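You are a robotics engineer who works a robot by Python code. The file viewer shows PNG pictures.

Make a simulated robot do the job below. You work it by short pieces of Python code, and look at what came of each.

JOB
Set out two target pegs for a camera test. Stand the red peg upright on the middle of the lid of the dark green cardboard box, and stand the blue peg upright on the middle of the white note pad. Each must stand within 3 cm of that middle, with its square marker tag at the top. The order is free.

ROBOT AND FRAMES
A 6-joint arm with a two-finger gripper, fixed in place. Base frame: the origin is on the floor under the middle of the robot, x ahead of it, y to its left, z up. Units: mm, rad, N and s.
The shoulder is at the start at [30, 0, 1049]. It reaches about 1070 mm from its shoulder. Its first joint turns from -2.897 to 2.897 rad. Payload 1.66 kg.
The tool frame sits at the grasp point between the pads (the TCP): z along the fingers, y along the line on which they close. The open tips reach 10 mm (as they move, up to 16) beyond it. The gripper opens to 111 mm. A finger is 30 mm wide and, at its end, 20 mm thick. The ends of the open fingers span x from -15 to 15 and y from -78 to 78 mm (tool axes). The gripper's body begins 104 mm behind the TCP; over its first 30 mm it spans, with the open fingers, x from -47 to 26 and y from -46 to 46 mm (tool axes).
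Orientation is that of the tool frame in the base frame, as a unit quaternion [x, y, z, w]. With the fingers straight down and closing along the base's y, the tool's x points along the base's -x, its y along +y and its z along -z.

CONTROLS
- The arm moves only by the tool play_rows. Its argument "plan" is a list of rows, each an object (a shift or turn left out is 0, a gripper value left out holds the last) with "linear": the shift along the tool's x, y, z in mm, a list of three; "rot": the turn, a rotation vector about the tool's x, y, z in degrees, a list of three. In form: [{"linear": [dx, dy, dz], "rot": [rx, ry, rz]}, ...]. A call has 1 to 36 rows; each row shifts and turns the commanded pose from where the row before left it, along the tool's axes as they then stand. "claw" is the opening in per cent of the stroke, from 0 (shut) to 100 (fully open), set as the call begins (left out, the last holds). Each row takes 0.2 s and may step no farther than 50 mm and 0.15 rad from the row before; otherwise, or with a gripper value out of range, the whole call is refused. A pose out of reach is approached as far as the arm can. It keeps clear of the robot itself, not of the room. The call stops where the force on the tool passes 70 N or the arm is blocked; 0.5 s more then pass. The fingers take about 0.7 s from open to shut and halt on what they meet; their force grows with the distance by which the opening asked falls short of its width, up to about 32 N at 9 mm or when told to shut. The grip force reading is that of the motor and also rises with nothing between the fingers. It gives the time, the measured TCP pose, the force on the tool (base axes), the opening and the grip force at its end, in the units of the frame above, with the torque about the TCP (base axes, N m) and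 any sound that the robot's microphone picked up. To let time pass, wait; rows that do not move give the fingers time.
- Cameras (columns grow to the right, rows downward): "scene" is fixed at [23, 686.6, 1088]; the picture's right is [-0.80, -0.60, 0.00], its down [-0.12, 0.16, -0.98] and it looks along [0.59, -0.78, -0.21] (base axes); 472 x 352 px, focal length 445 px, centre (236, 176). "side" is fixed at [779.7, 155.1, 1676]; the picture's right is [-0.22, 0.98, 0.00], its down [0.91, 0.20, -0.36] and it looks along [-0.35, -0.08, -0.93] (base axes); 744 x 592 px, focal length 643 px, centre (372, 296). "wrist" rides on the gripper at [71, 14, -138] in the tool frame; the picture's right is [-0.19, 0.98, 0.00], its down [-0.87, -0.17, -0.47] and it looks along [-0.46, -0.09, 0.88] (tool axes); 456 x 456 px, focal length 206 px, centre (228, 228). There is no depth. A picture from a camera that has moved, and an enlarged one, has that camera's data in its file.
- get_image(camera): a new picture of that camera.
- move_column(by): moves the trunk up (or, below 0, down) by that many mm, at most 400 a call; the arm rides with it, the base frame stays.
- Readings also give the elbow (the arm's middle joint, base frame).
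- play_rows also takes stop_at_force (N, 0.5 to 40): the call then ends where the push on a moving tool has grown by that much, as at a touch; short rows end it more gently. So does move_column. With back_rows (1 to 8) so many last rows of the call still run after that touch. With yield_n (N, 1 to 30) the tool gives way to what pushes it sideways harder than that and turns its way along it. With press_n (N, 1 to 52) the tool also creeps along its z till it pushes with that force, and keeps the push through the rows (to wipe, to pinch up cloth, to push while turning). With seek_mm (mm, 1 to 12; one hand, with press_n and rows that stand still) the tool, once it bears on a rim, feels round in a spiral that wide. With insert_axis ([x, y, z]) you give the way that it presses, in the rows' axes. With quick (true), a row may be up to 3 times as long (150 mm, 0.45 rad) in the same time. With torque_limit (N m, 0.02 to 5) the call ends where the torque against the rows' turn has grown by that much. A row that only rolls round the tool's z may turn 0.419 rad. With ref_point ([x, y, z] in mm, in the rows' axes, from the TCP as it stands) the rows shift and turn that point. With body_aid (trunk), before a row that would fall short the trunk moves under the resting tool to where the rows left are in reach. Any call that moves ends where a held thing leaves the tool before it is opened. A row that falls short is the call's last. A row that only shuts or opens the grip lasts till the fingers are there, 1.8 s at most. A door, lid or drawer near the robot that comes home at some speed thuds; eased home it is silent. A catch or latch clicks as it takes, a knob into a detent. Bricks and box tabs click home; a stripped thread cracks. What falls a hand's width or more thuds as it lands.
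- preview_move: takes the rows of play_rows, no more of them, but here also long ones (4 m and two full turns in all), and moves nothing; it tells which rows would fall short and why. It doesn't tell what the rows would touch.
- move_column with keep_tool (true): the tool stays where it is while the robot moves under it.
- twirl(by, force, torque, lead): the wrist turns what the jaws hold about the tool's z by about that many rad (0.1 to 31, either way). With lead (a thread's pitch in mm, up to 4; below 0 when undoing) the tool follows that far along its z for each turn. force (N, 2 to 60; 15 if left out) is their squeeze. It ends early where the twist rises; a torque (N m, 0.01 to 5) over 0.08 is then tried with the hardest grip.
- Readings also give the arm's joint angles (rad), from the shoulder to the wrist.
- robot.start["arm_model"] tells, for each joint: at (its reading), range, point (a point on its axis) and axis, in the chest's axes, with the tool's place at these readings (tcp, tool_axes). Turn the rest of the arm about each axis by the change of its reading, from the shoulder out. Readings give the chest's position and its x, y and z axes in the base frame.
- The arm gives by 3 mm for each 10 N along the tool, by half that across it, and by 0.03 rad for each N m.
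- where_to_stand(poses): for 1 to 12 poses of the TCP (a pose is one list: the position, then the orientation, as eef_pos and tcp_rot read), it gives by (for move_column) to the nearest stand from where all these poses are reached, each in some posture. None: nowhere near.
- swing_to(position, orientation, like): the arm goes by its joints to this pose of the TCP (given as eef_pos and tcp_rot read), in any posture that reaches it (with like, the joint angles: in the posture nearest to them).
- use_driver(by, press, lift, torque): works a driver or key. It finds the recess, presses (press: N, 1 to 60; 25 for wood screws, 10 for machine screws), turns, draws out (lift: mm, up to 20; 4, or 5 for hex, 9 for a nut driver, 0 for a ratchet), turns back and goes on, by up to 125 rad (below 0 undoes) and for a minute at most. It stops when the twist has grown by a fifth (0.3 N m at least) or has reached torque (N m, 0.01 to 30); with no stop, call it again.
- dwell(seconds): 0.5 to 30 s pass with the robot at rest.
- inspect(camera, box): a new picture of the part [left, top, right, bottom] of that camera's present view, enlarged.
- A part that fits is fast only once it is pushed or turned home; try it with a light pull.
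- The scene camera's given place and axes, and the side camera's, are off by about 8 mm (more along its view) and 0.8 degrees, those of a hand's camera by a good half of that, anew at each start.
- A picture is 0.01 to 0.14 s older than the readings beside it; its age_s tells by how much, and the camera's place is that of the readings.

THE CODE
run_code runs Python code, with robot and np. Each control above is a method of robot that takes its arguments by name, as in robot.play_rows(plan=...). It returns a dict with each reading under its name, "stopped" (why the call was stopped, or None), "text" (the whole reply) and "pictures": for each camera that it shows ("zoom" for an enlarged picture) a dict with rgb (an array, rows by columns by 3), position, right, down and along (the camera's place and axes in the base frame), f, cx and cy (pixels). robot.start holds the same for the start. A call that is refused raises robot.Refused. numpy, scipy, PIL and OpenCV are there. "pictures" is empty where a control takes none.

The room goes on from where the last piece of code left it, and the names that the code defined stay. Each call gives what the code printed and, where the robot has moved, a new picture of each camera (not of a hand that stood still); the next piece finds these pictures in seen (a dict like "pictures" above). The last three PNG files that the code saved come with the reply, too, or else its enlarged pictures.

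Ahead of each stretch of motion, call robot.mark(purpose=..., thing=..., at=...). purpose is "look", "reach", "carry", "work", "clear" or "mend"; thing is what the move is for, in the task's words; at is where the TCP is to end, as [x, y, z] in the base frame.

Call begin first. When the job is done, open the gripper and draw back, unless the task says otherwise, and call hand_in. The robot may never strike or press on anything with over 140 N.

Request:
begin()

```text
The code runs in /workdir/runs/start0.
time: 0.0
eef_pos: [373.7, -207.3, 1040.0]
tcp_rot: [0.0, 1.0, 0.0, -0.001]
contact_force: [0.4, 0.2, 0.2]
moment: [0.04, -0.02, -0.01]
opening: 110.8
grasp_force: 0.1
joint angles: [0.541, -0.051, 0.0, 1.967, 0.0, 1.571, -0.541]
elbow: [12.0, 8.2, 1423.3]
trunk travel left (down, up): [-47.0, 543.0]
chest position: [0.3, 0.3, 1049.5]
chest axes: [[1.0, 0.0004, 0.0], [-0.0004, 1.0, 0.0], [0.0, 0.0, 1.0]]
at 0 s; pictures: scene, wrist, side
```

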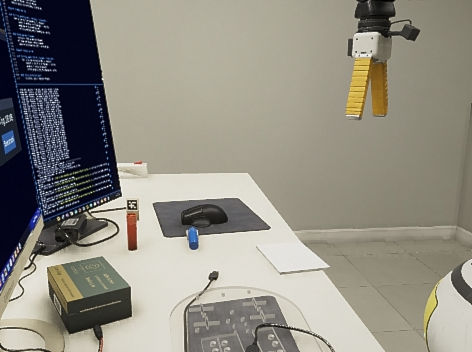

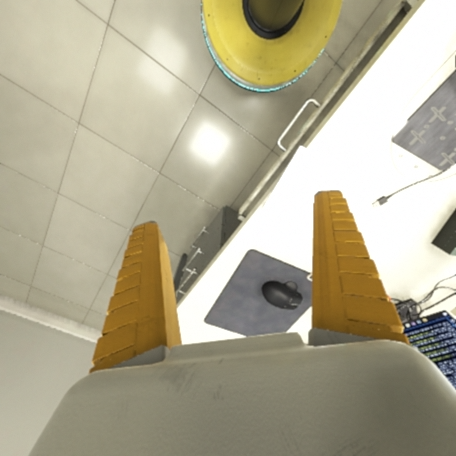

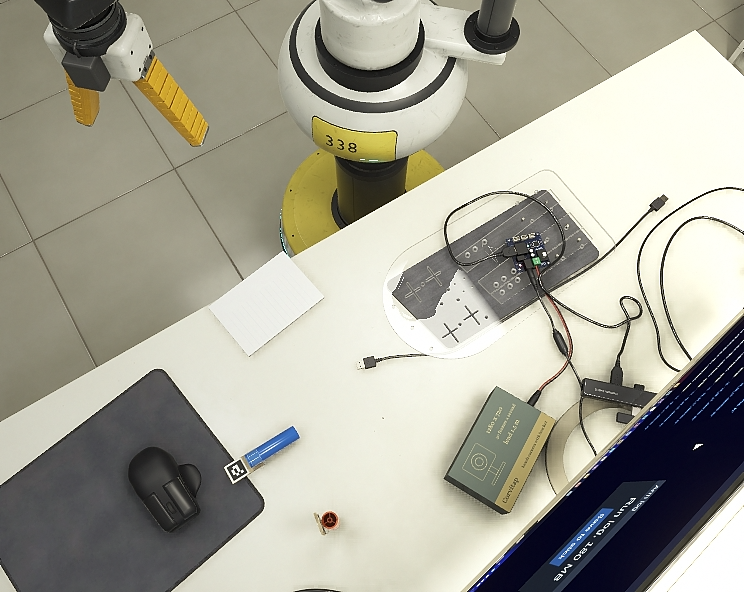

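```python
print(robot.start.keys())
print(robot.start['arm_model'])
for k,p in robot.start['pictures'].items():
    print(k,{a:b for a,b in p.items() if a!='rgb'})
from PIL import Image
def zoom(cam,box,name):
    r=robot.inspect(camera=cam,box=box)
    p=r['pictures']['zoom']
    Image.fromarray(p['rgb']).save(name)
    print(name,p['rgb'].shape,{a:b for a,b in p.items() if a!='rgb'})
    return p
z1=zoom('side',[210,400,330,520],'z1.png')
z2=zoom('scene',[110,180,220,270],'z2.png')
z3=zoom('side',[290,480,370,560],'z3.png')
```

```text
dict_keys(['stopped', 'text', 'time', 'eef_pos', 'tcp_rot', 'contact_force', 'moment', 'opening', 'grasp_force', 'joint angles', 'elbow', 'trunk travel left (down, up)', 'chest position', 'chest axes', 'pictures', 'arm_model'])
{'at': [0.5414, -0.05114, 0.0, 1.96768, 0.0, 1.5708, -0.54175], 'range': [[-2.86234, 2.86234], [-0.90757, 1.46608], [0.0, 0.0], [0.48869, 2.9147], [-2.86234, 2.86234], [-2.00713, 2.00713], [-3.00197, 3.00197]], 'point': [[30.0, 0.0, -167.5], [30.0, 0.0, 0.0], [25.1, 3.0, 112.2], [13.6, 9.9, 373.9], [286.7, -154.4, 240.3], [372.4, -205.9, 240.3], [372.4, -205.9, 175.3]], 'axis': [[0.0, 0.0, -1.0], [0.0, 0.0, 0.0], [0.0, 0.0, 0.0], [0.0, 0.0, 0.0], [0.857, -0.5153, 0.0], [0.5153, 0.857, -0.0001], [0.0, -0.0001, -1.0]], 'slides': [False, False, False, False, False, False, False], 'tcp': [372.4, -205.9, -9.5], 'tool_axes': [[-1.0, -0.0004, 0.0], [-0.0004, 1.0, -0.0001], [0.0, -0.0001, -1.0]]}
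scene {'position': array([  23. ,  686.6, 1088. ]), 'right': array([-0.7979, -0.6028,  0.    ]), 'down': array([-0.1243,  0.1646, -0.9785]), 'along': array([ 0.5898, -0.7808, -0.2062]), 'f': 444.9, 'cx': 236.0, 'cy': 176.0, 'age_s': 0.106}
wrist {'position': array([ 301.6, -192.2, 1177.3]), 'right': array([0.1903, 0.9818, 0.0011]), 'down': array([ 0.8649, -0.1682,  0.4729]), 'along': array([ 0.4644, -0.089 , -0.8811]), 'f': 205.5, 'cx': 228.0, 'cy': 228.0, 'age_s': 0.03}
side {'position': array([ 779.7,  155.1, 1676. ]), 'right': array([-0.2186,  0.9758,  0.    ]), 'down': array([ 0.9094,  0.2037, -0.3625]), 'along': array([-0.3538, -0.0792, -0.932 ]), 'f': 642.9, 'cx': 372.0, 'cy': 296.0, 'age_s': 0.102}
z1.png (592, 744, 3) {'position': array([ 779.7,  155.1, 1676. ]), 'right': array([-0.2186,  0.9758,  0.    ]), 'down': array([ 0.9094,  0.2037, -0.3625]), 'along': array([-0.3538, -0.0792, -0.932 ]), 'f': 3171.6, 'cx': 875.2, 'cy': -513.1, 'age_s': 0.102}
z2.png (352, 472, 3) {'position': array([  23. ,  686.6, 1088. ]), 'right': array([-0.7979, -0.6028,  0.    ]), 'down': array([-0.1243,  0.1646, -0.9785]), 'along': array([ 0.5898, -0.7808, -0.2062]), 'f': 1740.1, 'cx': 513.7, 'cy': -15.6, 'age_s': 0.106}
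z3.png (592, 744, 3) {'position': array([ 779.7,  155.1, 1676. ]), 'right': array([-0.2186,  0.9758,  0.    ]), 'down': array([ 0.9094,  0.2037, -0.3625]), 'along': array([-0.3538, -0.0792, -0.932 ]), 'f': 4757.5, 'cx': 682.8, 'cy': -1361.6, 'age_s': 0.102}
at 0 s; pictures: z1.png, z2.png, z3.png
```

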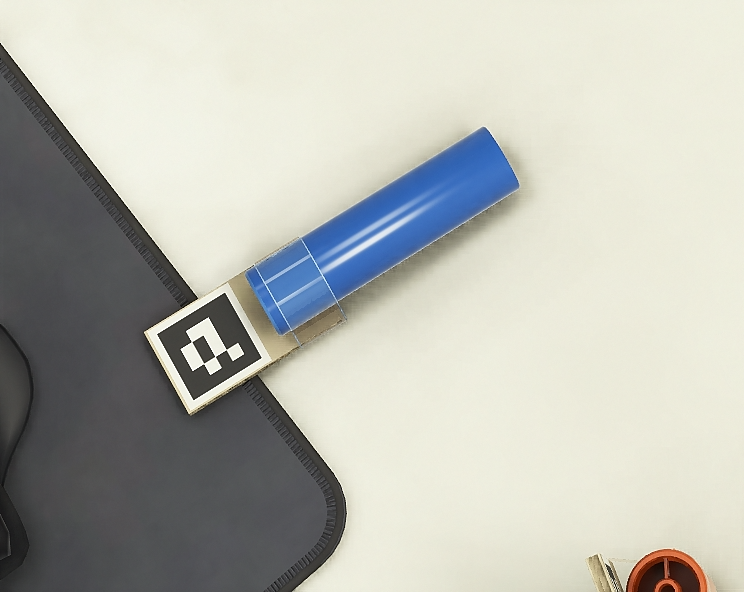

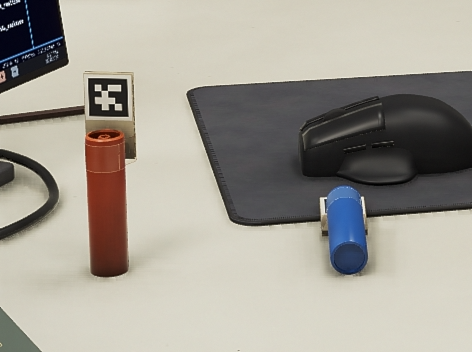

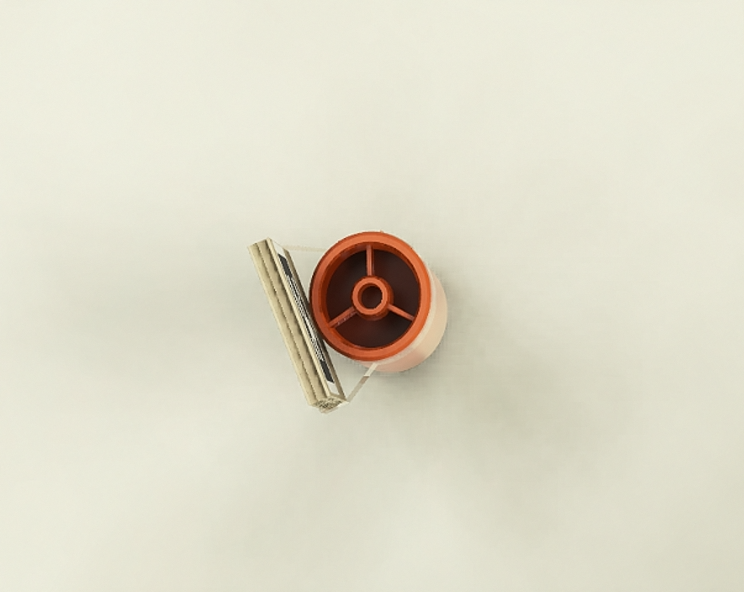

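```python
z4=zoom('side',[430,375,580,525],'z4.png')
z5=zoom('scene',[35,245,150,340],'z5.png')
z6=zoom('scene',[245,225,345,290],'z6.png')
```

```text
z4.png (592, 744, 3) {'position': array([ 779.7,  155.1, 1676. ]), 'right': array([-0.2186,  0.9758,  0.    ]), 'down': array([ 0.9094,  0.2037, -0.3625]), 'along': array([-0.3538, -0.0792, -0.932 ]), 'f': 2537.3, 'cx': -152.9, 'cy': -311.8, 'age_s': 0.102}
z5.png (352, 472, 3) {'position': array([  23. ,  686.6, 1088. ]), 'right': array([-0.7979, -0.6028,  0.    ]), 'down': array([-0.1243,  0.1646, -0.9785]), 'along': array([ 0.5898, -0.7808, -0.2062]), 'f': 1648.6, 'cx': 767.7, 'cy': -255.7, 'age_s': 0.106}
z6.png (352, 472, 3) {'position': array([  23. ,  686.6, 1088. ]), 'right': array([-0.7979, -0.6028,  0.    ]), 'down': array([-0.1243,  0.1646, -0.9785]), 'along': array([ 0.5898, -0.7808, -0.2062]), 'f': 2100.0, 'cx': -42.5, 'cy': -208.7, 'age_s': 0.106}
at 0 s; pictures: z4.png, z5.png, z6.png
```

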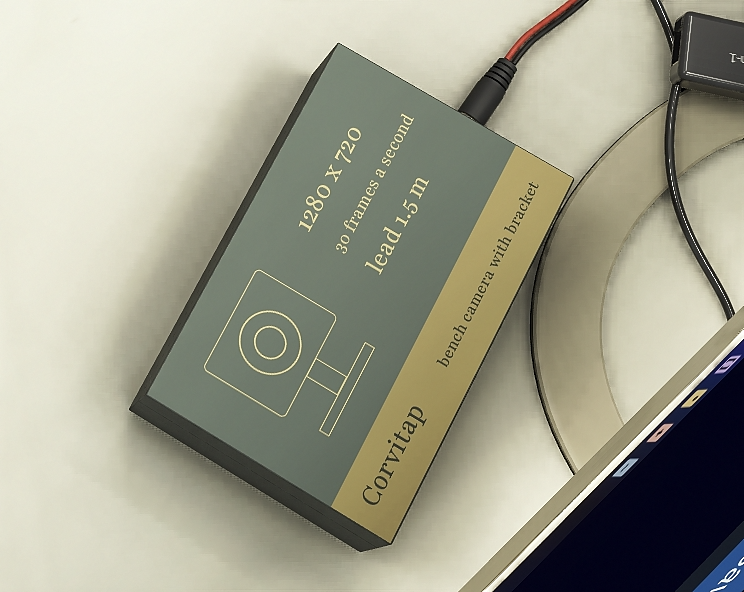

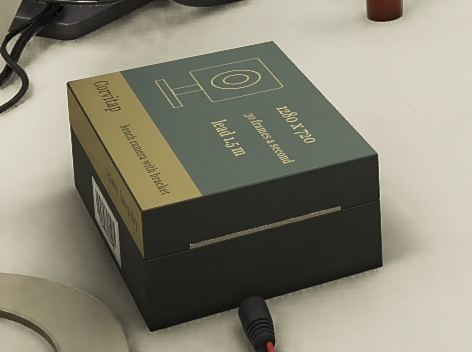

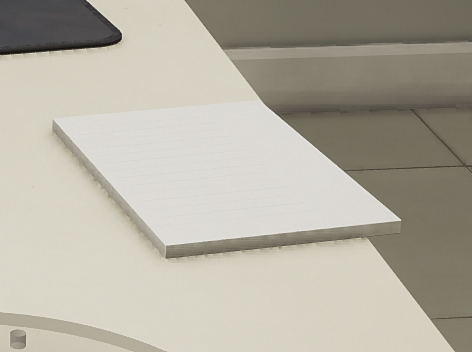

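```python
z7=zoom('side',[195,240,340,365],'z7.png')
for k in ['scene','wrist']:
    im=Image.fromarray(robot.start['pictures'][k]['rgb'])
    im.resize((im.width*2,im.height*2),Image.LANCZOS).save(k+'_big.png')
```

```text
z7.png (592, 744, 3) {'position': array([ 779.7,  155.1, 1676. ]), 'right': array([-0.2186,  0.9758,  0.    ]), 'down': array([ 0.9094,  0.2037, -0.3625]), 'along': array([-0.3538, -0.0792, -0.932 ]), 'f': 3044.8, 'cx': 866.9, 'cy': 265.2, 'age_s': 0.102}
at 0 s; pictures: z7.png, scene_big.png, wrist_big.png
```

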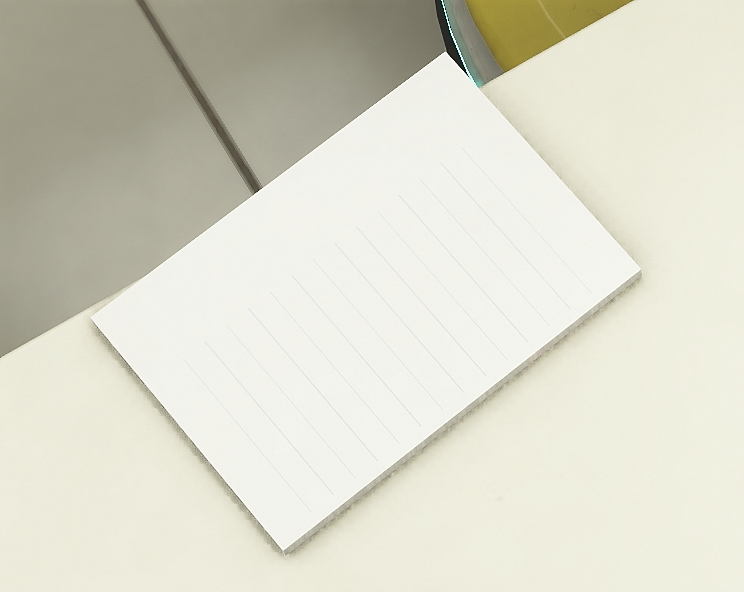

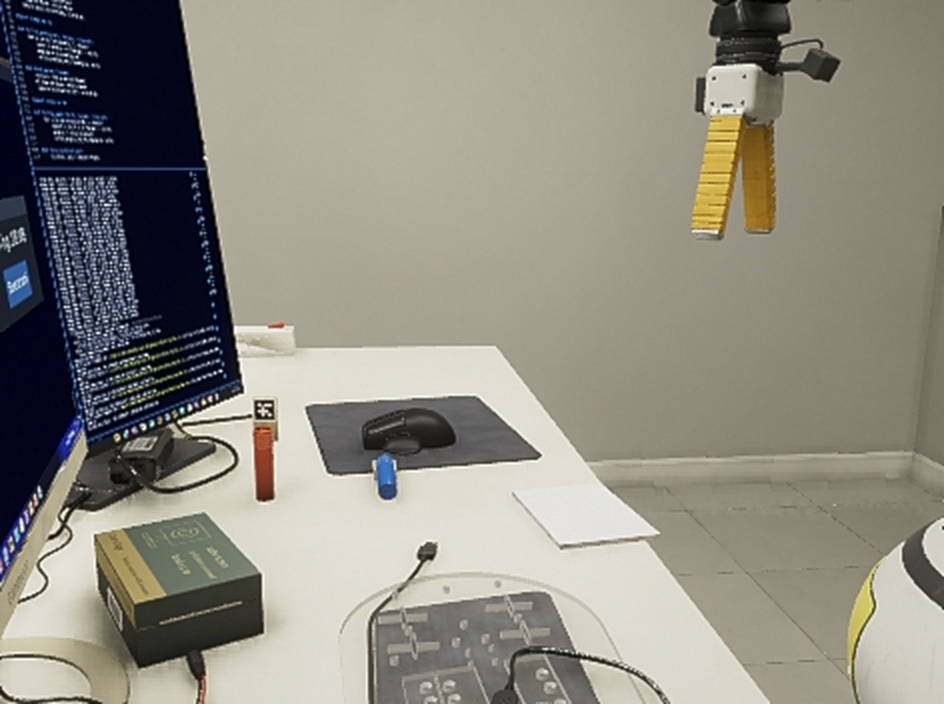

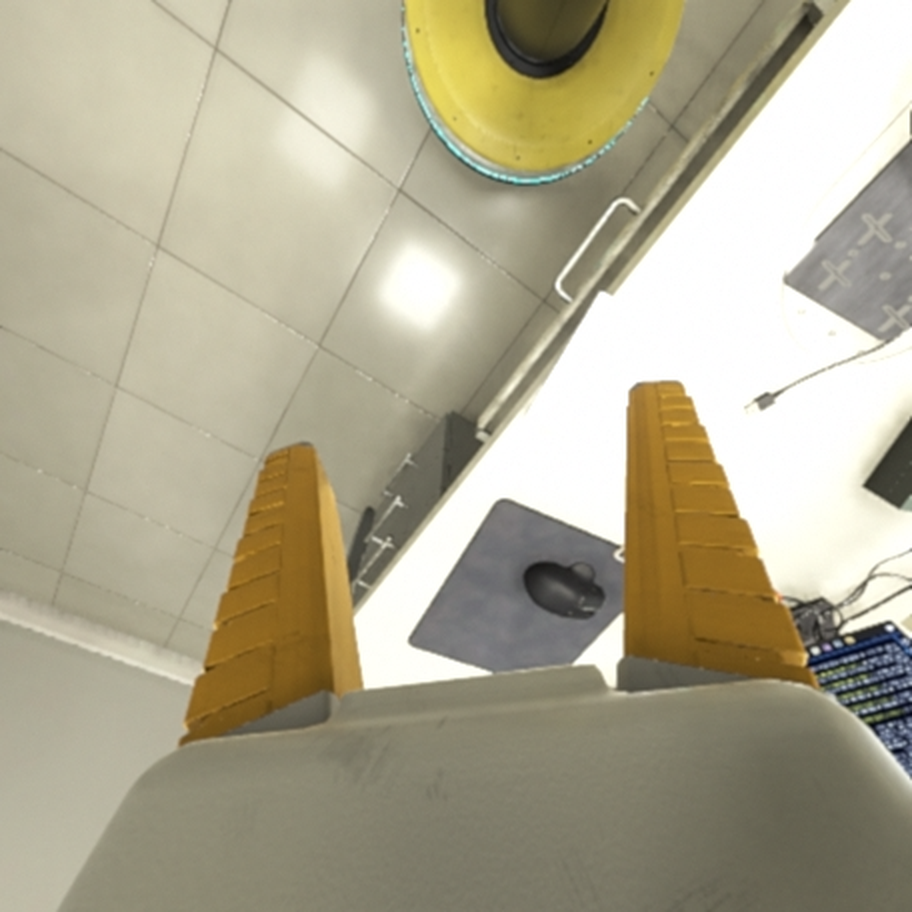

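```python
np.set_printoptions(precision=1,suppress=True,linewidth=150)
def ray(p,u,v):
    d=p['along']+p['right']*(u-p['cx'])/p['f']+p['down']*(v-p['cy'])/p['f']
    return np.array(p['position'],float),d/np.linalg.norm(d)
def tri(*rs):
    A=np.zeros((3,3));b=np.zeros(3)
    for o,d in rs:
        M=np.eye(3)-np.outer(d,d);A+=M;b+=M@o
    x=np.linalg.solve(A,b)
    return x,[round(float(np.linalg.norm(np.cross(x-o,d))),1) for o,d in rs]
def onz(r,z):
    o,d=r; return o+d*(z-o[2])/d[2]
def proj(p,X):
    q=np.array(X)-p['position']; z=q@p['along']
    return np.array([p['cx']+p['f']*(q@p['right'])/z,p['cy']+p['f']*(q@p['down'])/z])
S=robot.start['pictures']
pairs={
'boxA':((z4,337,43),(z5,378,154)),
'boxB':((z4,573,178),(z5,142,210)),
'boxC':((z4,391,544),(z5,67,82)),
'boxD':((z4,148,396),(z5,273,41)),
'padA':((z7,445,52),(z6,401,220)),
'padB':((z7,641,268),(z6,166,246)),
'padC':((z7,283,550),(z6,53,119)),
'padD':((z7,91,318),(z6,260,100)),
'redtop':((z3,370,296),(z2,105,135)),
'tagR1':((z3,268,240),(z2,133,72)),
'tagR2':((z3,335,397),(z2,84,71)),
'blueend':((z1,503,157),(z2,349,259)),
'mousecorner':((z1,343,505),(z2,234,222)),
}
P={}
for k,v in pairs.items():
    P[k],e=tri(*[ray(*a) for a in v]); print(k,P[k],e)
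for n in ['box','pad']:
    c=[P[n+s] for s in 'ABCD']
    print(n,np.mean(c,0),[round(np.linalg.norm(c[i]-c[(i+1)%4]),1) for i in range(4)])
zf1=zoom('side',[40,0,230,160],'zf1.png')
zf2=zoom('scene',[320,10,440,130],'zf2.png')
```

```text
boxA [534.2 279.6 781.1] [1.2, 1.2]
boxB [564.9 367.8 783.3] [0.6, 0.6]
boxC [699.3 321.4 784.3] [2.0, 2.0]
boxD [669.1 233.5 782.7] [2.9, 2.9]
padA [373.8 -84.8 728.8] [1.6, 1.6]
padB [436.9   0.5 730.6] [1.6, 1.6]
padC [555.5 -88.9 730.6] [2.8, 2.8]
padD [ 492.2 -174.4  728.7] [3.0, 3.0]
redtop [758.5  92.4 809.6] [4.3, 4.3]
tagR1 [753.9  75.5 842.3] [5.0, 5.0]
tagR2 [775.2  92.2 843.1] [5.2, 5.2]
blueend [651.   12.6 737.8] [3.2, 3.2]
mousecorner [756.7  -5.  732.4] [0.4, 0.4]
box [616.8 300.6 782.8] [np.float64(93.5), np.float64(142.2), np.float64(93.0), np.float64(142.6)]
pad [464.6 -86.9 729.7] [np.float64(106.2), np.float64(148.5), np.float64(106.4), np.float64(148.5)]
zf1.png (592, 744, 3) {'position': array([ 779.7,  155.1, 1676. ]), 'right': array([-0.2,  1. ,  0. ]), 'down': array([ 0.9,  0.2, -0.4]), 'along': array([-0.4, -0.1, -0.9]), 'f': 2378.7, 'cx': 1248.9, 'cy': 1095.2, 'age_s': 0.102}
zf2.png (352, 472, 3) {'position': array([  23. ,  686.6, 1088. ]), 'right': array([-0.8, -0.6,  0. ]), 'down': array([-0.1,  0.2, -1. ]), 'along': array([ 0.6, -0.8, -0.2]), 'f': 1305.1, 'cx': -186.4, 'cy': 486.9, 'age_s': 0.106}
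at 0 s; pictures: zf1.png, zf2.png
```

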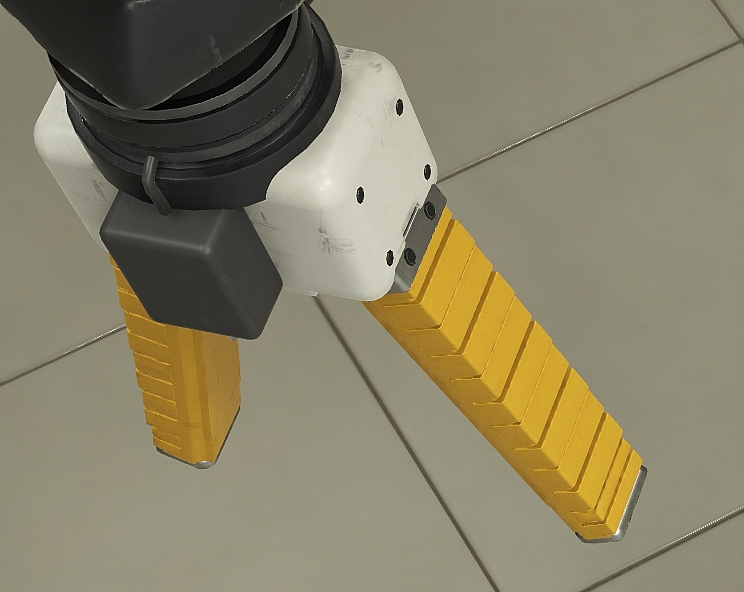

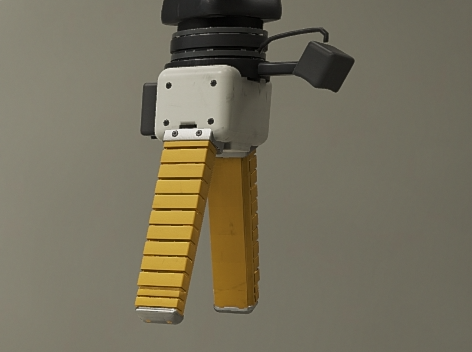

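```python
from scipy.spatial.transform import Rotation as Rot, Slerp
np.set_printoptions(precision=3,suppress=True,linewidth=150)
def zoom(cam,box,name):
    r=robot.inspect(camera=cam,box=box)
    p=r['pictures']['zoom']
    Image.fromarray(p['rgb']).save(name)
    return p
p0=np.array(robot.start['eef_pos']);R0=Rot.from_quat(robot.start['tcp_rot']).as_matrix()
print(p0,robot.start['tcp_rot'])
for t in [(-15,78,5),(15,78,5),(-15,55.4,10),(15,55.4,10),(-15,-78,5),(15,-78,5),(-15,-55.4,10),(15,-55.4,10)]:
    X=p0+R0@np.array(t); print(t,proj(zf1,X),proj(zf2,X),proj(S['wrist'],X))
for a,b in [((360,195),(169,85)),((399,106),(213,83)),((390,258),(166,123)),((427,172),(210,121)),((411,257),(175,133)),((430,210),(199,132))]:
    X,e=tri(ray(zf1,*a),ray(zf2,*b)); print(R0.T@(X-p0),e)
w1=zoom('wrist',[280,100,456,276],'w1.png')
w2=zoom('wrist',[180,220,330,370],'w2.png')
w3=zoom('side',[350,240,500,390],'w3.png')
```

```text
[ 373.7 -207.3 1040. ] [0.0, 1.0, 0.0, -0.001]
(-15, 78, 5) [646.487 526.977] [115.882 293.686] [328.243 224.713]
(15, 78, 5) [675.048 450.308] [159.137 295.305] [329.807 187.984]
(-15, 55.4, 10) [582.983 523.062] [129.648 299.511] [297.019 226.6  ]
(15, 55.4, 10) [612.172 447.084] [172.251 301.214] [295.656 191.587]
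(-15, -78, 5) [186.291 438.004] [203.056 283.562] [139.505 255.94 ]
(15, -78, 5) [220.62  363.749] [242.462 284.791] [124.452 225.122]
(-15, -55.4, 10) [258.061 460.147] [191.397 291.677] [166.525 248.374]
(15, -55.4, 10) [291.298 385.867] [231.274 293.079] [154.018 217.358]
[  -8.726   27.904 -128.752] [3.0, 3.0]
[  21.88    28.019 -128.659] [2.4, 2.4]
[  -9.291   27.999 -104.483] [2.8, 2.8]
[  21.216   28.096 -104.638] [2.6, 2.6]
[ -2.304  29.197 -97.544] [3.0, 3.0]
[ 14.307  29.03  -97.688] [2.8, 2.8]
at 0 s; pictures: w1.png, w2.png, w3.png
```

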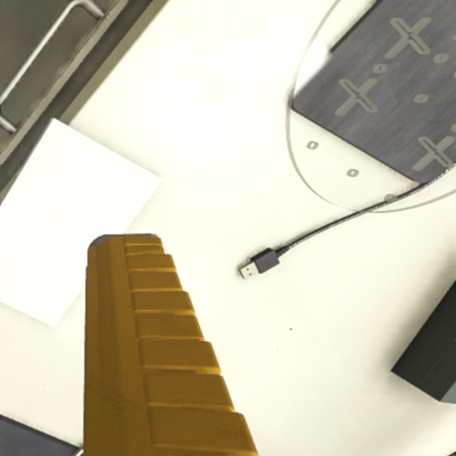

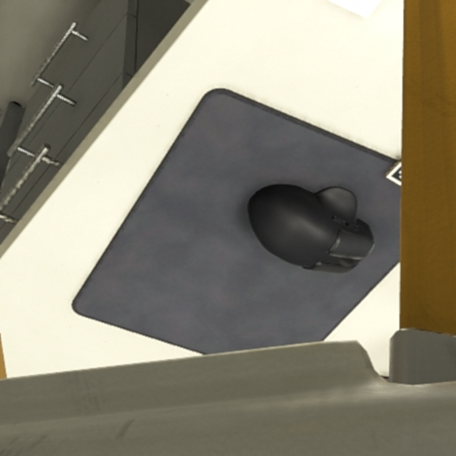

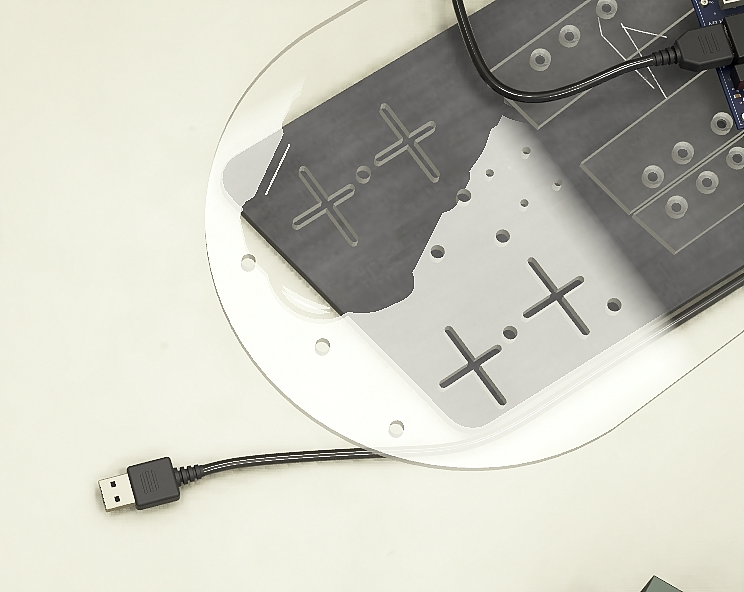

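```python
w4=zoom('wrist',[110,170,210,270],'w4.png')
w5=zoom('wrist',[280,150,380,250],'w5.png')
w6=zoom('scene',[165,255,295,352],'w6.png')
```

```text
at 0 s; pictures: w4.png, w5.png, w6.png
```

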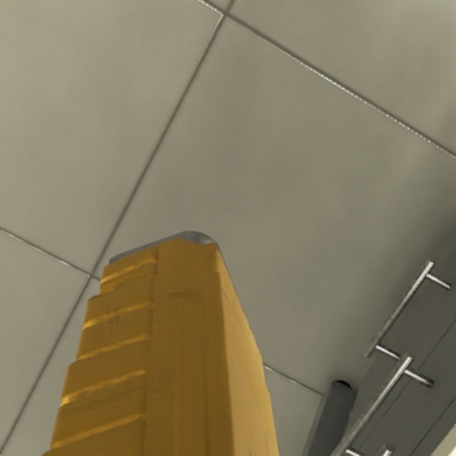

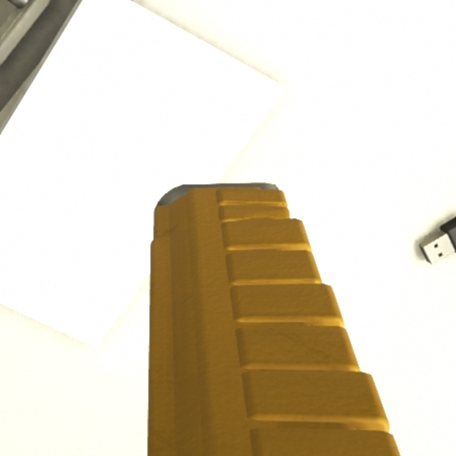

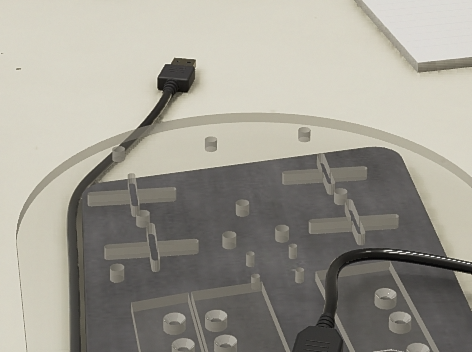

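```python
w7=zoom('scene',[330,75,410,135],'w7.png')
w8=zoom('side',[65,70,215,170],'w8.png')
w9=zoom('scene',[140,170,290,260],'w9.png')
```

```text
at 0 s; pictures: w7.png, w8.png, w9.png
```

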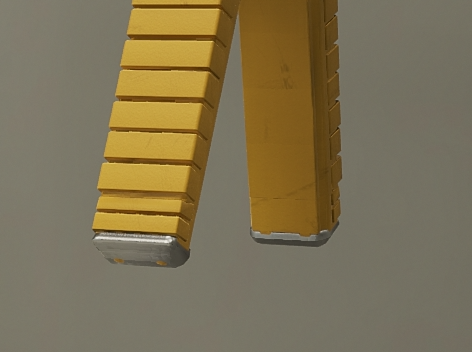

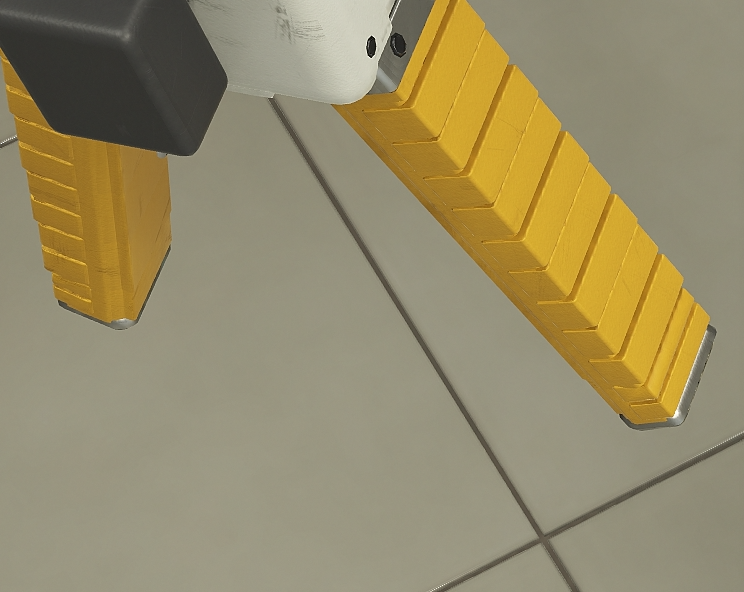

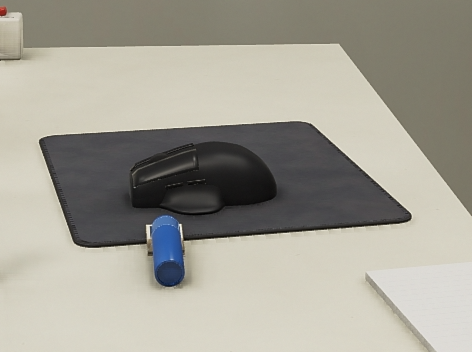

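```python
from scipy.optimize import least_squares
T0=(p0,R0)
OBS=[]  # cam,pic,u,v,name,toolpose,sign,sigma(px native)
def ob(name,cam,pic,u,v,T=None,sg=(1,1,1),s=0.4): OBS.append((cam,pic,u,v,name,T,np.array(sg),s))
for k,v in pairs.items():
    if k in('mousecorner','blueend'): continue
    s=0.7 if k.startswith('tag') else 0.35
    ob(k,'side',*v[0],s=s); ob(k,'scene',*v[1],s=s)
ob('padA','wrist',w1,53,118);ob('padB','wrist',w1,160,180);ob('padC','wrist',w1,52,326)
for n,a,b,c in [('h1',(248,261),(304,131),(313,145)),('h2',(322,345),(211,140),(353,173)),('h3',(396,427),(118,150),(391,199)),('usb',(100,497),(184,59),(241,273)),('c1',(325,205),(325,170),(358,96)),('c2',(408,142),(354,217),(410,37)),('c3',(475,364),(132,191),(436,152))]:
    ob(n,'side',w3,*a,s=.6);ob(n,'scene',w6,*b,s=.6);ob(n,'wrist',w1,*c,s=.6)
ob('boxDb','side',z4,129,410);ob('boxDb','wrist',w1,391,371)
ob('tagB1','side',z1,144,332);ob('tagB1','wrist',w2,385,175)
# tool points
for n,sg,a,b in [('t_s1',(-1,1,1),(360,195),(169,85)),('t_s1',(1,1,1),(399,106),(213,83)),('t_s2',(-1,1,1),(390,258),(166,123)),('t_s2',(1,1,1),(427,172),(210,121)),('t_s3',(-1,1,1),(411,257),(175,133)),('t_s3',(1,1,1),(430,210),(199,132))]:
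    ob(n,'side',zf1,*a,T=T0,sg=sg);ob(n,'scene',zf2,*b,T=T0,sg=sg)
# outer yellow corner at the finger end
ob('t_oc','side',w8,672,417,T0,(-1,1,1),.7);ob('t_oc','side',w8,710,322,T0,(1,1,1),.7);ob('t_oc','side',w8,56,298,T0,(-1,-1,1),.7)
ob('t_oc','scene',w7,92,229,T0,(-1,1,1),.7);ob('t_oc','scene',w7,176,233,T0,(1,1,1),.7);ob('t_oc','scene',w7,339,220,T0,(1,-1,1),.7)
ob('t_oc','wrist',w4,104,265,T0,(1,-1,1),.7);ob('t_oc','wrist',w5,283,190,T0,(1,1,1),.7)
PRI={'t_oc':(np.array([15,77.5,-1]),np.array([1,1,2.]))}
LEVEL=[['boxA','boxB','boxC','boxD'],['padA','padB','padC','padD'],['h1','h2','h3','c1','c2','c3']]
CAMS=['scene','side','wrist']
D={c:np.zeros(6) for c in CAMS}
def fix(cam,p,d=None):
    d=D[cam] if d is None else d
    M=np.stack([p['right'],p['down'],p['along']],1)
    M2=M@Rot.from_rotvec(d[3:]).as_matrix()
    return dict(position=p['position']+M@d[:3],right=M2[:,0],down=M2[:,1],along=M2[:,2],f=p['f'],cx=p['cx'],cy=p['cy'])
F0={'scene':444.9,'side':642.9,'wrist':205.5}
def BA(verbose=True):
    names=sorted({o[4] for o in OBS})
    x0=[np.zeros(18)]
    for n in names:
        rs=[]
        for cam,pic,u,v,nm,T,sg,s in OBS:
            if nm==n:
                o,d=ray(pic,u,v)
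                if T is not None: o=T[1].T@(o-T[0])*sg; d=T[1].T@d*sg
                rs.append((o,d))
        x0.append(tri(*rs)[0])
    x0=np.concatenate(x0)
    def res(x):
        dd={c:x[6*i:6*i+6]*np.array([1,1,1,1e-3,1e-3,1e-3]) for i,c in enumerate(CAMS)}
        pts={n:x[18+3*i:21+3*i] for i,n in enumerate(names)}
        r=[]
        for cam,pic,u,v,nm,T,sg,s in OBS:
            X=pts[nm] if T is None else T[0]+T[1]@(pts[nm]*sg)
            r+=list((proj(fix(cam,pic,dd[cam]),X)-[u,v])*F0[cam]/pic['f']/s)
        for c in CAMS:
            k=0.55 if c=='wrist' else 1
            r+=list(dd[c]/(k*np.array([5,5,9,.009,.009,.009])))
        for n,(m,s) in PRI.items(): r+=list((pts[n]-m)/s)
        for L in LEVEL:
            z=np.array([pts[n][2] for n in L]); r+=list((z-z.mean())/0.4)
        return np.array(r)
    sol=least_squares(res,x0)
    cov=np.linalg.inv(sol.jac.T@sol.jac); sd=np.sqrt(np.diag(cov))
    for i,c in enumerate(CAMS): D[c]=sol.x[6*i:6*i+6]*np.array([1,1,1,1e-3,1e-3,1e-3]); print(c,D[c])
    pts={n:sol.x[18+3*i:21+3*i] for i,n in enumerate(names)}
    if verbose:
        for i,n in enumerate(names): print(n,pts[n].round(1),sd[18+3*i:21+3*i].round(1))
    rr=sol.fun[:2*len(OBS)].reshape(-1,2)
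    print('rms',np.sqrt((rr**2).mean()),[(o[0],o[4],r.round(1)) for o,r in zip(OBS,rr) if abs(r).max()>2])
    return pts
Q=BA()
```

```text
scene [-1.086 -5.172 -2.827  0.005 -0.01  -0.016]
side [ 0.837 -3.1   -2.015  0.002  0.009  0.004]
wrist [-6.099  0.057 -0.512 -0.    -0.006 -0.002]
boxA [531.3 287.7 790.9] [1.7 3.1 2.6]
boxB [561.6 375.4 791.1] [2.  3.7 2.6]
boxC [695.9 329.4 791. ] [2.4 3.5 2.7]
boxD [666.  242.  791.1] [2.2 3.  2.6]
boxDb [666.2 241.3 743.7] [2.2 3.  3.2]
c1 [400.4 146.3 752. ] [1.3 2.4 2.7]
c2 [366.9 172.9 752. ] [1.4 2.5 2.7]
c3 [453.3 214.6 752. ] [1.5 2.8 2.7]
h1 [430.2 121.2 751.9] [1.3 2.3 2.7]
h2 [458.  155.8 751.9] [1.4 2.5 2.7]
h3 [484.6 189.8 752. ] [1.5 2.6 2.7]
padA [374.2 -70.8 747.2] [1.  1.3 2.7]
padB [436.3  12.1 747. ] [1.1 1.7 2.7]
padC [553.5 -75.6 747.1] [1.4 1.4 2.7]
padD [ 491.4 -158.5  747.2] [1.2 1.2 2.7]
redtop [755.3 102.4 819.3] [2.5 2.3 2.6]
t_oc [14.2 77.3  0.2] [0.4 0.5 1.7]
t_s1 [  15.2   43.9 -143.2] [0.3 0.9 1.9]
t_s2 [  15.1   43.8 -119.1] [0.3 0.8 1.9]
t_s3 [   8.2   44.9 -112.2] [0.3 0.8 1.9]
tagB1 [717.  -63.9 748.3] [2.2 1.6 3.2]
tagR1 [751.2  85.8 852.1] [2.5 2.3 2.9]
tagR2 [772.4 102.3 852.4] [2.6 2.4 2.9]
usb [533.4  85.5 746.3] [1.6 2.1 2.8]
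rms 0.3221296111104531 []
at 0 s; pictures: none, as the robot has not moved
```

```python
def R_(cam,p,u,v): return ray(fix(cam,p),u,v)
print('blue base',tri(R_('side',z1,502.5,157),R_('scene',z2,349,257)))
print('blue base corners',onz(R_('side',z1,485,127),751.5),onz(R_('side',z1,520,187),751.5))
print('blue top corners',onz(R_('side',z1,245,270),755.5),onz(R_('side',z1,283,335),755.5))
print('tag',onz(R_('side',z1,144,332),748),onz(R_('side',z1,190,413),748))
print('red base front',onz(R_('scene',z2,110,277),741))
print('pad bottom',tri(R_('side',z7,285,556),R_('scene',z6,53,130)),tri(R_('side',z7,640,274),R_('scene',z6,166,258)))
print('red dia',np.linalg.norm(onz(R_('side',z3,309,296),819)-onz(R_('side',z3,431,296),819)))
for uv in [(150,447),(127,470),(170,532),(200,510),(200,470),(160,490)]:
    print('mouse',onz(R_('side',S['side'],*uv),765))
print('mouse top',tri(R_('side',S['side'],160,485),R_('scene',w9,205,142)))
# near monitor: bottom edge
for z in (820,850,880):
    print(z,[onz(R_('side',S['side'],*uv),z).round() for uv in [(470,590),(600,452),(743,312)]],[onz(R_('scene',S['scene'],*uv),z).round() for uv in [(43,226),(0,316)]])
for z in (760,790,820):
    print('mon2',z,[onz(R_('scene',S['scene'],*uv),z).round() for uv in [(122,196),(45,225)]],[onz(R_('wrist',S['wrist'],*uv),z).round() for uv in [(445,311),(405,323)]])
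print('pad',np.mean([Q['pad'+s] for s in 'ABCD'],0),'box',np.mean([Q['box'+s] for s in 'ABCD'],0))
m1=zoom('side',[400,300,744,592],'m1.png')
m2=zoom('scene',[0,0,240,352],'m2.png')
```

```text
blue base (array([647.937,  23.85 , 752.478]), [0.0, 0.0])
blue base corners [640.5    16.542 751.5  ] [655.041  30.821 751.5  ]
blue top corners [694.861 -39.211 755.5  ] [709.887 -23.645 755.5  ]
tag [716.952 -63.991 748.   ] [735.542 -44.775 748.   ]
red base front [748.222 107.99  741.   ]
pad bottom (array([553.781, -75.622, 741.661]), [0.1, 0.1]) (array([436.156,  11.851, 741.586]), [0.1, 0.1])
red dia 20.822745193644877
mouse [ 713.479 -168.477  765.   ]
mouse [ 749.809 -188.923  765.   ]
mouse [ 813.675 -105.248  765.   ]
mouse [778.573 -74.815 765.   ]
mouse [728.477 -90.893 765.   ]
mouse [ 765.353 -135.92   765.   ]
mouse top (array([ 757.679, -131.448,  792.569]), [2.9, 2.9])
820 [array([797., 288., 820.]), array([598., 429., 820.]), array([357., 613., 820.])] [array([822., 264., 820.]), array([539., 475., 820.])]
850 [array([797., 284., 850.]), array([604., 420., 850.]), array([372., 597., 850.])] [array([734., 310., 850.]), array([483., 499., 850.])]
880 [array([796., 279., 880.]), array([610., 410., 880.]), array([387., 581., 880.])] [array([647., 357., 880.]), array([426., 522., 880.])]
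mon2 760 [array([1089., -131.,  760.]), array([1001.,  164.,  760.])] [array([910., 328., 760.]), array([945., 224., 760.])]
mon2 790 [array([993., -58., 790.]), array([913., 211., 790.])] [array([866., 290., 790.]), array([898., 194., 790.])]
mon2 820 [array([897.,  16., 820.]), array([825., 258., 820.])] [array([822., 252., 820.]), array([852., 164., 820.])]
pad [463.845 -73.188 747.15 ] box [613.703 308.633 791.034]
at 0 s; pictures: m1.png, m2.png
```

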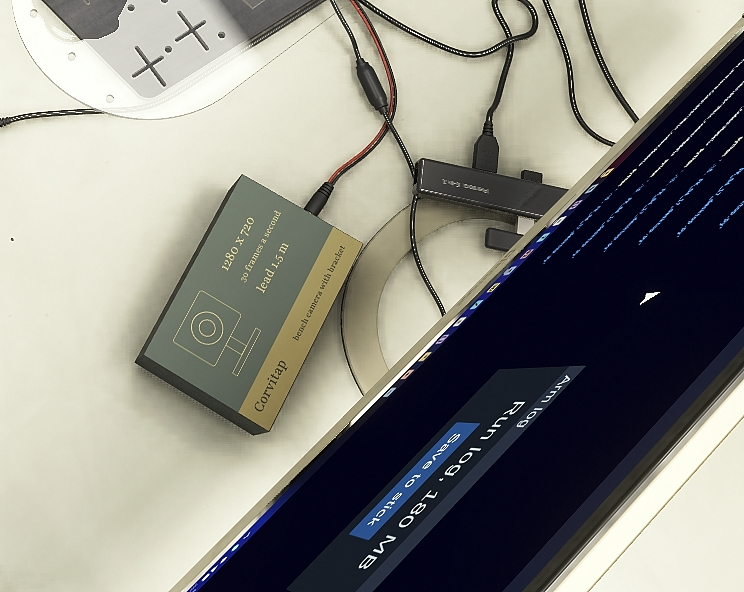

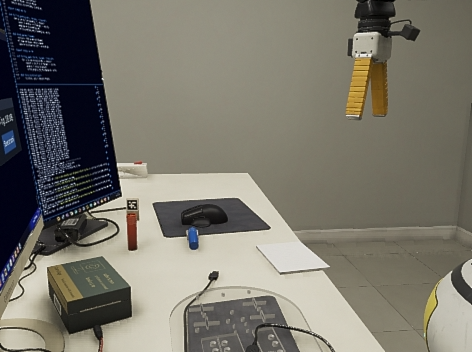

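```python
from scipy.interpolate import CubicSpline
from scipy.spatial.transform import RotationSpline
UP=np.array([0,0,1.])
def ori(yaw,pitch):
    "tool z points along yaw, pitch degrees below level (over 90: leans back); tool y level"
    y,p=np.radians([yaw,pitch]); f=np.array([np.cos(y),np.sin(y),0])
    z=f*np.cos(p)-UP*np.sin(p); yy=np.cross(UP,f); return np.stack([np.cross(yy,z),yy,z],1)
def pose(r): return np.array(r['eef_pos'],float),Rot.from_quat(r['tcp_rot']).as_matrix()
def rows_of(T,poses):
    p,R=T; out=[]
    for q,Rq in poses:
        out.append({'linear':[float(a) for a in R.T@(q-p)],'rot':[float(a) for a in Rot.from_matrix(R.T@Rq).as_rotvec(degrees=True)]}); p,R=q,Rq
    return out
def path(T,wps,v=40,w=0.12,nmin=3):
    "smooth eased path through the waypoints; v mm and w rad per row at most"
    W=[T]+list(wps)
    c=[max(np.linalg.norm(b[0]-a[0])/v,Rot.from_matrix(a[1].T@b[1]).magnitude()/w,1e-3) for a,b in zip(W,W[1:])]
    s=np.r_[0,np.cumsum(c)]
    from scipy.interpolate import PchipInterpolator
    ps=PchipInterpolator(s,np.array([a[0] for a in W])); rs=Slerp(s,Rot.from_matrix([a[1] for a in W]))
    for n in range(max(nmin,int(s[-1])),80):
        t=(np.arange(n)+.5)/n; sp=np.minimum(1,np.minimum(t,1-t)/0.25); e=np.minimum(np.cumsum(sp)/sp.sum(),1)*s[-1]
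        poses=[(ps(a),rs(a).as_matrix()) for a in e]; rows=rows_of(T,poses)
        if max(np.linalg.norm(r['linear']) for r in rows)<=v and max(np.radians(np.linalg.norm(r['rot'])) for r in rows)<=w: break
    return rows,poses
def show(r): print(r['text'])
bb=np.array([647.8,23.7,752.]); bt=np.array([702.4,-31.4,755.5]); ub=(bt-bb)/np.linalg.norm(bt-bb)
yawB=np.degrees(np.arctan2(ub[1],ub[0])); print(yawB)
RgB=ori(yawB,120); gB=bb+ub*40; gB[2]=763
preB=gB-RgB[:,2]*70
padC=np.mean([Q['pad'+s] for s in 'ABCD'],0); boxC=np.mean([Q['box'+s] for s in 'ABCD'],0)
red=np.array([755.3,102.4,781])
route=[(preB,RgB),(gB,RgB),(gB+UP*60,RgB),((gB+padC)/2+UP*110,ori(yawB,75)),(padC+UP*80,ori(yawB,33)),(padC+UP*42,ori(yawB,33)),(padC+UP*42-ori(yawB,33)[:,2]*70,ori(yawB,33)),(red-ori(-35,45)[:,2]*70,ori(-35,45)),(red,ori(-35,45)),(red+UP*90,ori(-35,45)),(boxC+UP*40,ori(-8,45)),(boxC+UP*40-ori(-8,45)[:,2]*140,ori(-8,45))]
show(robot.preview_move(plan=rows_of(T0,route)))
rows,ps=path(T0,[(preB,RgB)],v=45); print(len(rows)); show(robot.preview_move(plan=rows))
```

```text
-45.26114577373654
would fall short: row 5, 6, 7, 8 (row 5: joint 3 at its end (1 is at the shoulder); short by 47.0 mm and 0.297 rad; another posture of the arm reaches the last pose; with body_aid the robot looks for a place from which the rows are in reach)
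13
every row is in reach
at 0 s; pictures: scene, wrist, side
```

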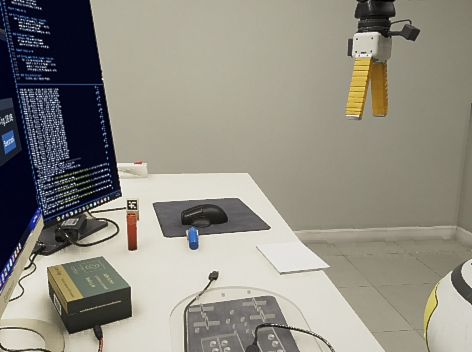

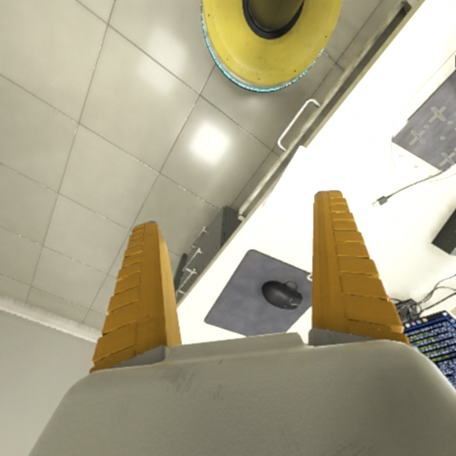

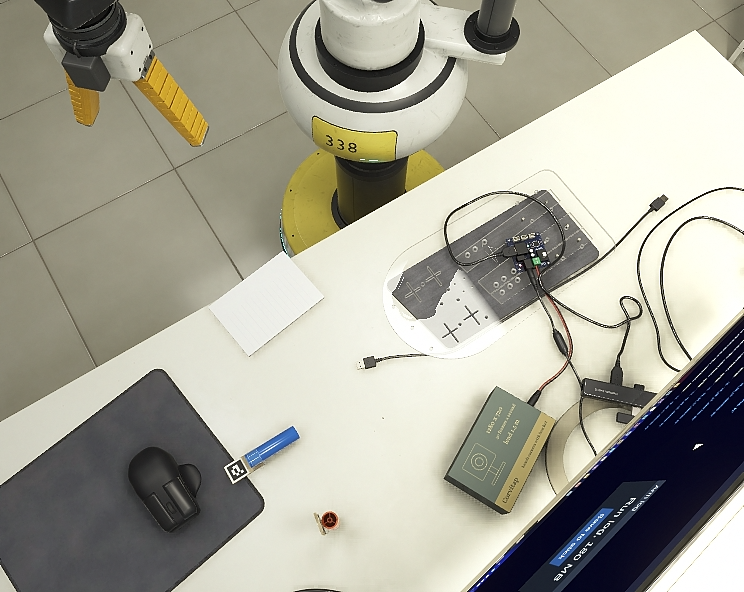

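```python
Bm=np.array([[0,0,1],[0,1,0],[-1,0,0.]])
def ik(p,R,zc=1049.5):
    w=p-R[:,2]*249.8-np.array([30.3,.3,zc]); az=np.arctan2(w[1],w[0]); r=np.hypot(w[0],w[1])-100; h=w[2]
    a,b=374.4,345.6; d=np.hypot(r,h); el=np.arctan2(r,h)
    j2=el-np.arccos((a*a+d*d-b*b)/(2*a*d)); j4=el+np.arccos((b*b+d*d-a*a)/(2*b*d))
    M=Rot.from_euler('z',-az).as_matrix()@R@Bm.T
    j5,j6,j7=Rot.from_matrix(M).as_euler('XYX')
    return np.array([-az,j2,j4,j5,j6,j7])
print(ik(*T0)); print('limits j4 2.915, j6 2.007')
print(ik(preB,RgB),ik(gB,RgB))
for zc in (1049.5,1005):
  for yaw in (-85,-90,-95,-100,-105):
    print(zc,yaw,ik(padC+UP*44,ori(yaw,33),zc))
for yaw in (-95,-100,-103):
    Rp=ori(yaw,33)
    route=[(preB,RgB),(gB,RgB),(gB+UP*50,RgB),(padC+UP*90,Rp),(padC+UP*40,Rp),(padC+UP*42-Rp[:,2]*70,Rp),(red-ori(-40,45)[:,2]*70,ori(-40,45)),(red,ori(-40,45)),(red+UP*90,ori(-40,45)),(boxC+UP*40,ori(-8,45)),(boxC+UP*40-ori(-8,45)[:,2]*140,ori(-8,45))]
    print(yaw,robot.preview_move(plan=rows_of(T0,route))['text'])
```

```text
[ 0.543 -0.045  1.968 -0.001  1.573 -0.543]
limits j4 2.915, j6 2.007
[0.155 1.217 1.986 0.33  1.985 0.705] [0.127 1.234 2.166 0.341 1.976 0.734]
1049.5 -85 [-0.315  0.938  3.04  -0.983  1.761  1.696]
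1049.5 -90 [-0.304  0.944  2.993 -0.973  1.825  1.74 ]
1049.5 -95 [-0.291  0.953  2.948 -0.961  1.886  1.784]
1049.5 -100 [-0.275  0.963  2.905 -0.946  1.944  1.828]
1049.5 -105 [-0.258  0.975  2.864 -0.928  2.001  1.873]
1005 -85 [-0.315  0.799  2.943 -0.983  1.761  1.696]
1005 -90 [-0.304  0.812  2.9   -0.973  1.825  1.74 ]
1005 -95 [-0.291  0.825  2.858 -0.961  1.886  1.784]
1005 -100 [-0.275  0.84   2.819 -0.946  1.944  1.828]
1005 -105 [-0.258  0.855  2.781 -0.928  2.001  1.873]
-95 would fall short: row 5 (row 5: joint 3 at its end (1 is at the shoulder); short by 19.0 mm and 0.0 rad; another posture of the arm reaches the last pose; with body_aid the robot looks for a place from which the rows are in reach)
-100 would fall short: row 6 (row 6: joint 5 at its end (1 is at the shoulder); short by 10.0 mm and 0.017 rad; another posture of the arm reaches the last pose; with body_aid the robot looks for a place from which the rows are in reach)
-103 would fall short: row 6 (row 6: joint 5 at its end (1 is at the shoulder); short by 38.0 mm and 0.017 rad; another posture of the arm reaches the last pose; with body_aid the robot looks for a place from which the rows are in reach)
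at 0 s; pictures: scene, wrist, side
```

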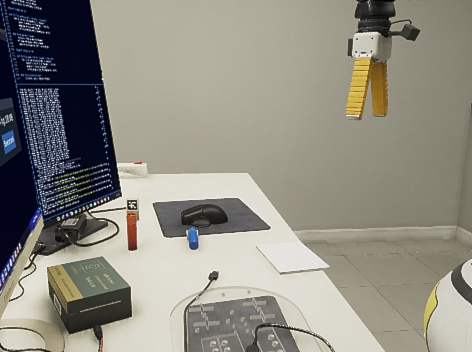

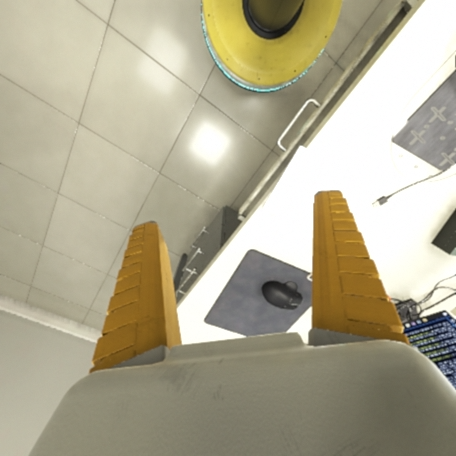

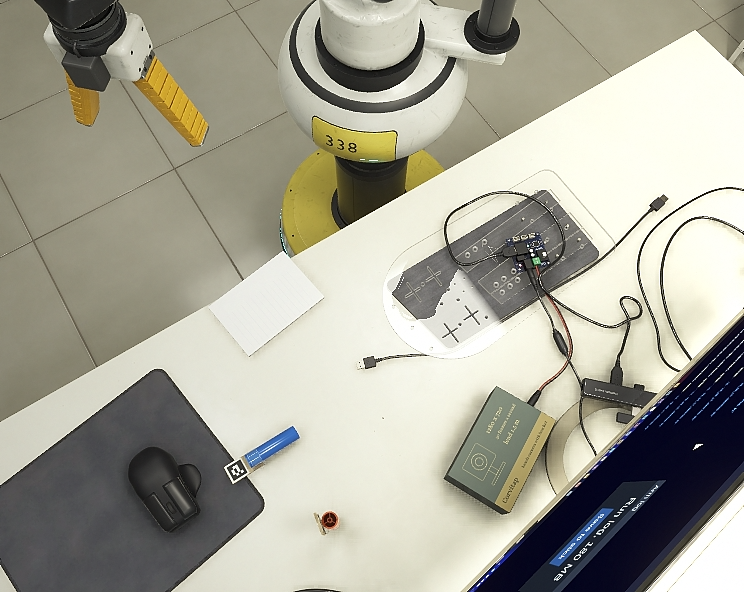

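```python
e1=onz(R_('side',S['side'],0,421),741);e2=onz(R_('side',S['side'],695,31),741)
d=(e2-e1)/np.linalg.norm(e2-e1);print(e1,e2,'edge dist',np.cross(d,np.array([30,0,741])-e1),np.cross(d,np.array([0,0,741])-e1))
for uv in [(277,78),(468,80),(370,163),(310,137),(435,140)]:
    print(uv,[(z,onz(R_('side',S['side'],*uv),z)[:2].round()) for z in (700,750,800)])
o,dd=R_('scene',S['scene'],424,330);t=-(o[:2]@dd[:2])/(dd[:2]@dd[:2]);print(o+dd*t)
```

```text
[ 722.743 -401.398  741.   ] [-235.684  563.377  741.   ] edge dist [  0.      0.    208.565] [  0.      0.    229.848]
(277, 78) [(700, array([   8., -187.])), (750, array([  48., -170.])), (800, array([  87., -152.]))]
(468, 80) [(700, array([-65., 165.])), (750, array([-22., 165.])), (800, array([ 21., 164.]))]
(370, 163) [(700, array([153.,  24.])), (750, array([185.,  31.])), (800, array([217.,  37.]))]
(310, 137) [(700, array([123., -94.])), (750, array([156., -81.])), (800, array([190., -68.]))]
(435, 140) [(700, array([ 80., 128.])), (750, array([116., 130.])), (800, array([152., 131.]))]
[167.7    37.298 739.085]
at 0 s; pictures: none, as the robot has not moved
```

```python
robot.mark(purpose='reach',thing='blue peg',at=[float(a) for a in gB])
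r=robot.move_column(by=-40); show(r)
rows,ps=path(pose(r),[(preB,RgB)],v=45)
pv=robot.preview_move(plan=rows); show(pv)
if 'every row' in pv['text']:
    r=robot.play_rows(plan=rows,claw=50); show(r); print(preB,Rot.from_matrix(RgB).as_quat())
    T1=pose(r)
    a1=zoom('wrist',[130,110,330,310],'a1.png')
    a2=zoom('scene',[140,150,260,260],'a2.png')
    a3=zoom('side',[160,400,330,560],'a3.png')
```

```text
time: 1.1
eef_pos: [372.1, -206.3, 1001.2]
tcp_rot: [0.0, 1.0, 0.0, -0.001]
contact_force: [-0.3, -0.1, -0.1]
moment: [0.02, 0.0, 0.0]
opening: 110.8
grasp_force: 0.0
joint angles: [0.543, -0.052, 0.0, 1.967, 0.0, 1.571, -0.543]
elbow: [14.3, 10.3, 1381.4]
trunk travel left (down, up): [-7.0, 583.0]
chest position: [-0.7, -0.3, 1009.7]
chest axes: [[1.0, 0.0, 0.0], [0.0, 1.0, 0.0], [0.0, 0.0, 1.0]]
every row is in reach
time: 4.2
eef_pos: [699.5, -27.1, 824.0]
tcp_rot: [0.37, 0.893, 0.099, -0.238]
contact_force: [0.7, 1.2, -0.7]
moment: [0.02, 0.0, 0.0]
opening: 56.2
grasp_force: 1.5
joint angles: [0.152, 1.154, 0.0, 1.93, 0.328, 1.984, 0.705]
elbow: [369.9, -50.2, 1160.6]
joints allow a turn about the tool's z of: [2.269, -3.665]
trunk travel left (down, up): [-7.0, 583.0]
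chest position: [-0.8, -0.2, 1009.6]
chest axes: [[1.0, 0.0, 0.0001], [0.0, 1.0, -0.0001], [-0.0001, 0.0001, 1.0]]
[700.562 -29.545 823.622] [ 0.372  0.892  0.1   -0.239]
at 4 s; pictures: scene, wrist, side, a1.png, a2.png, a3.png
```

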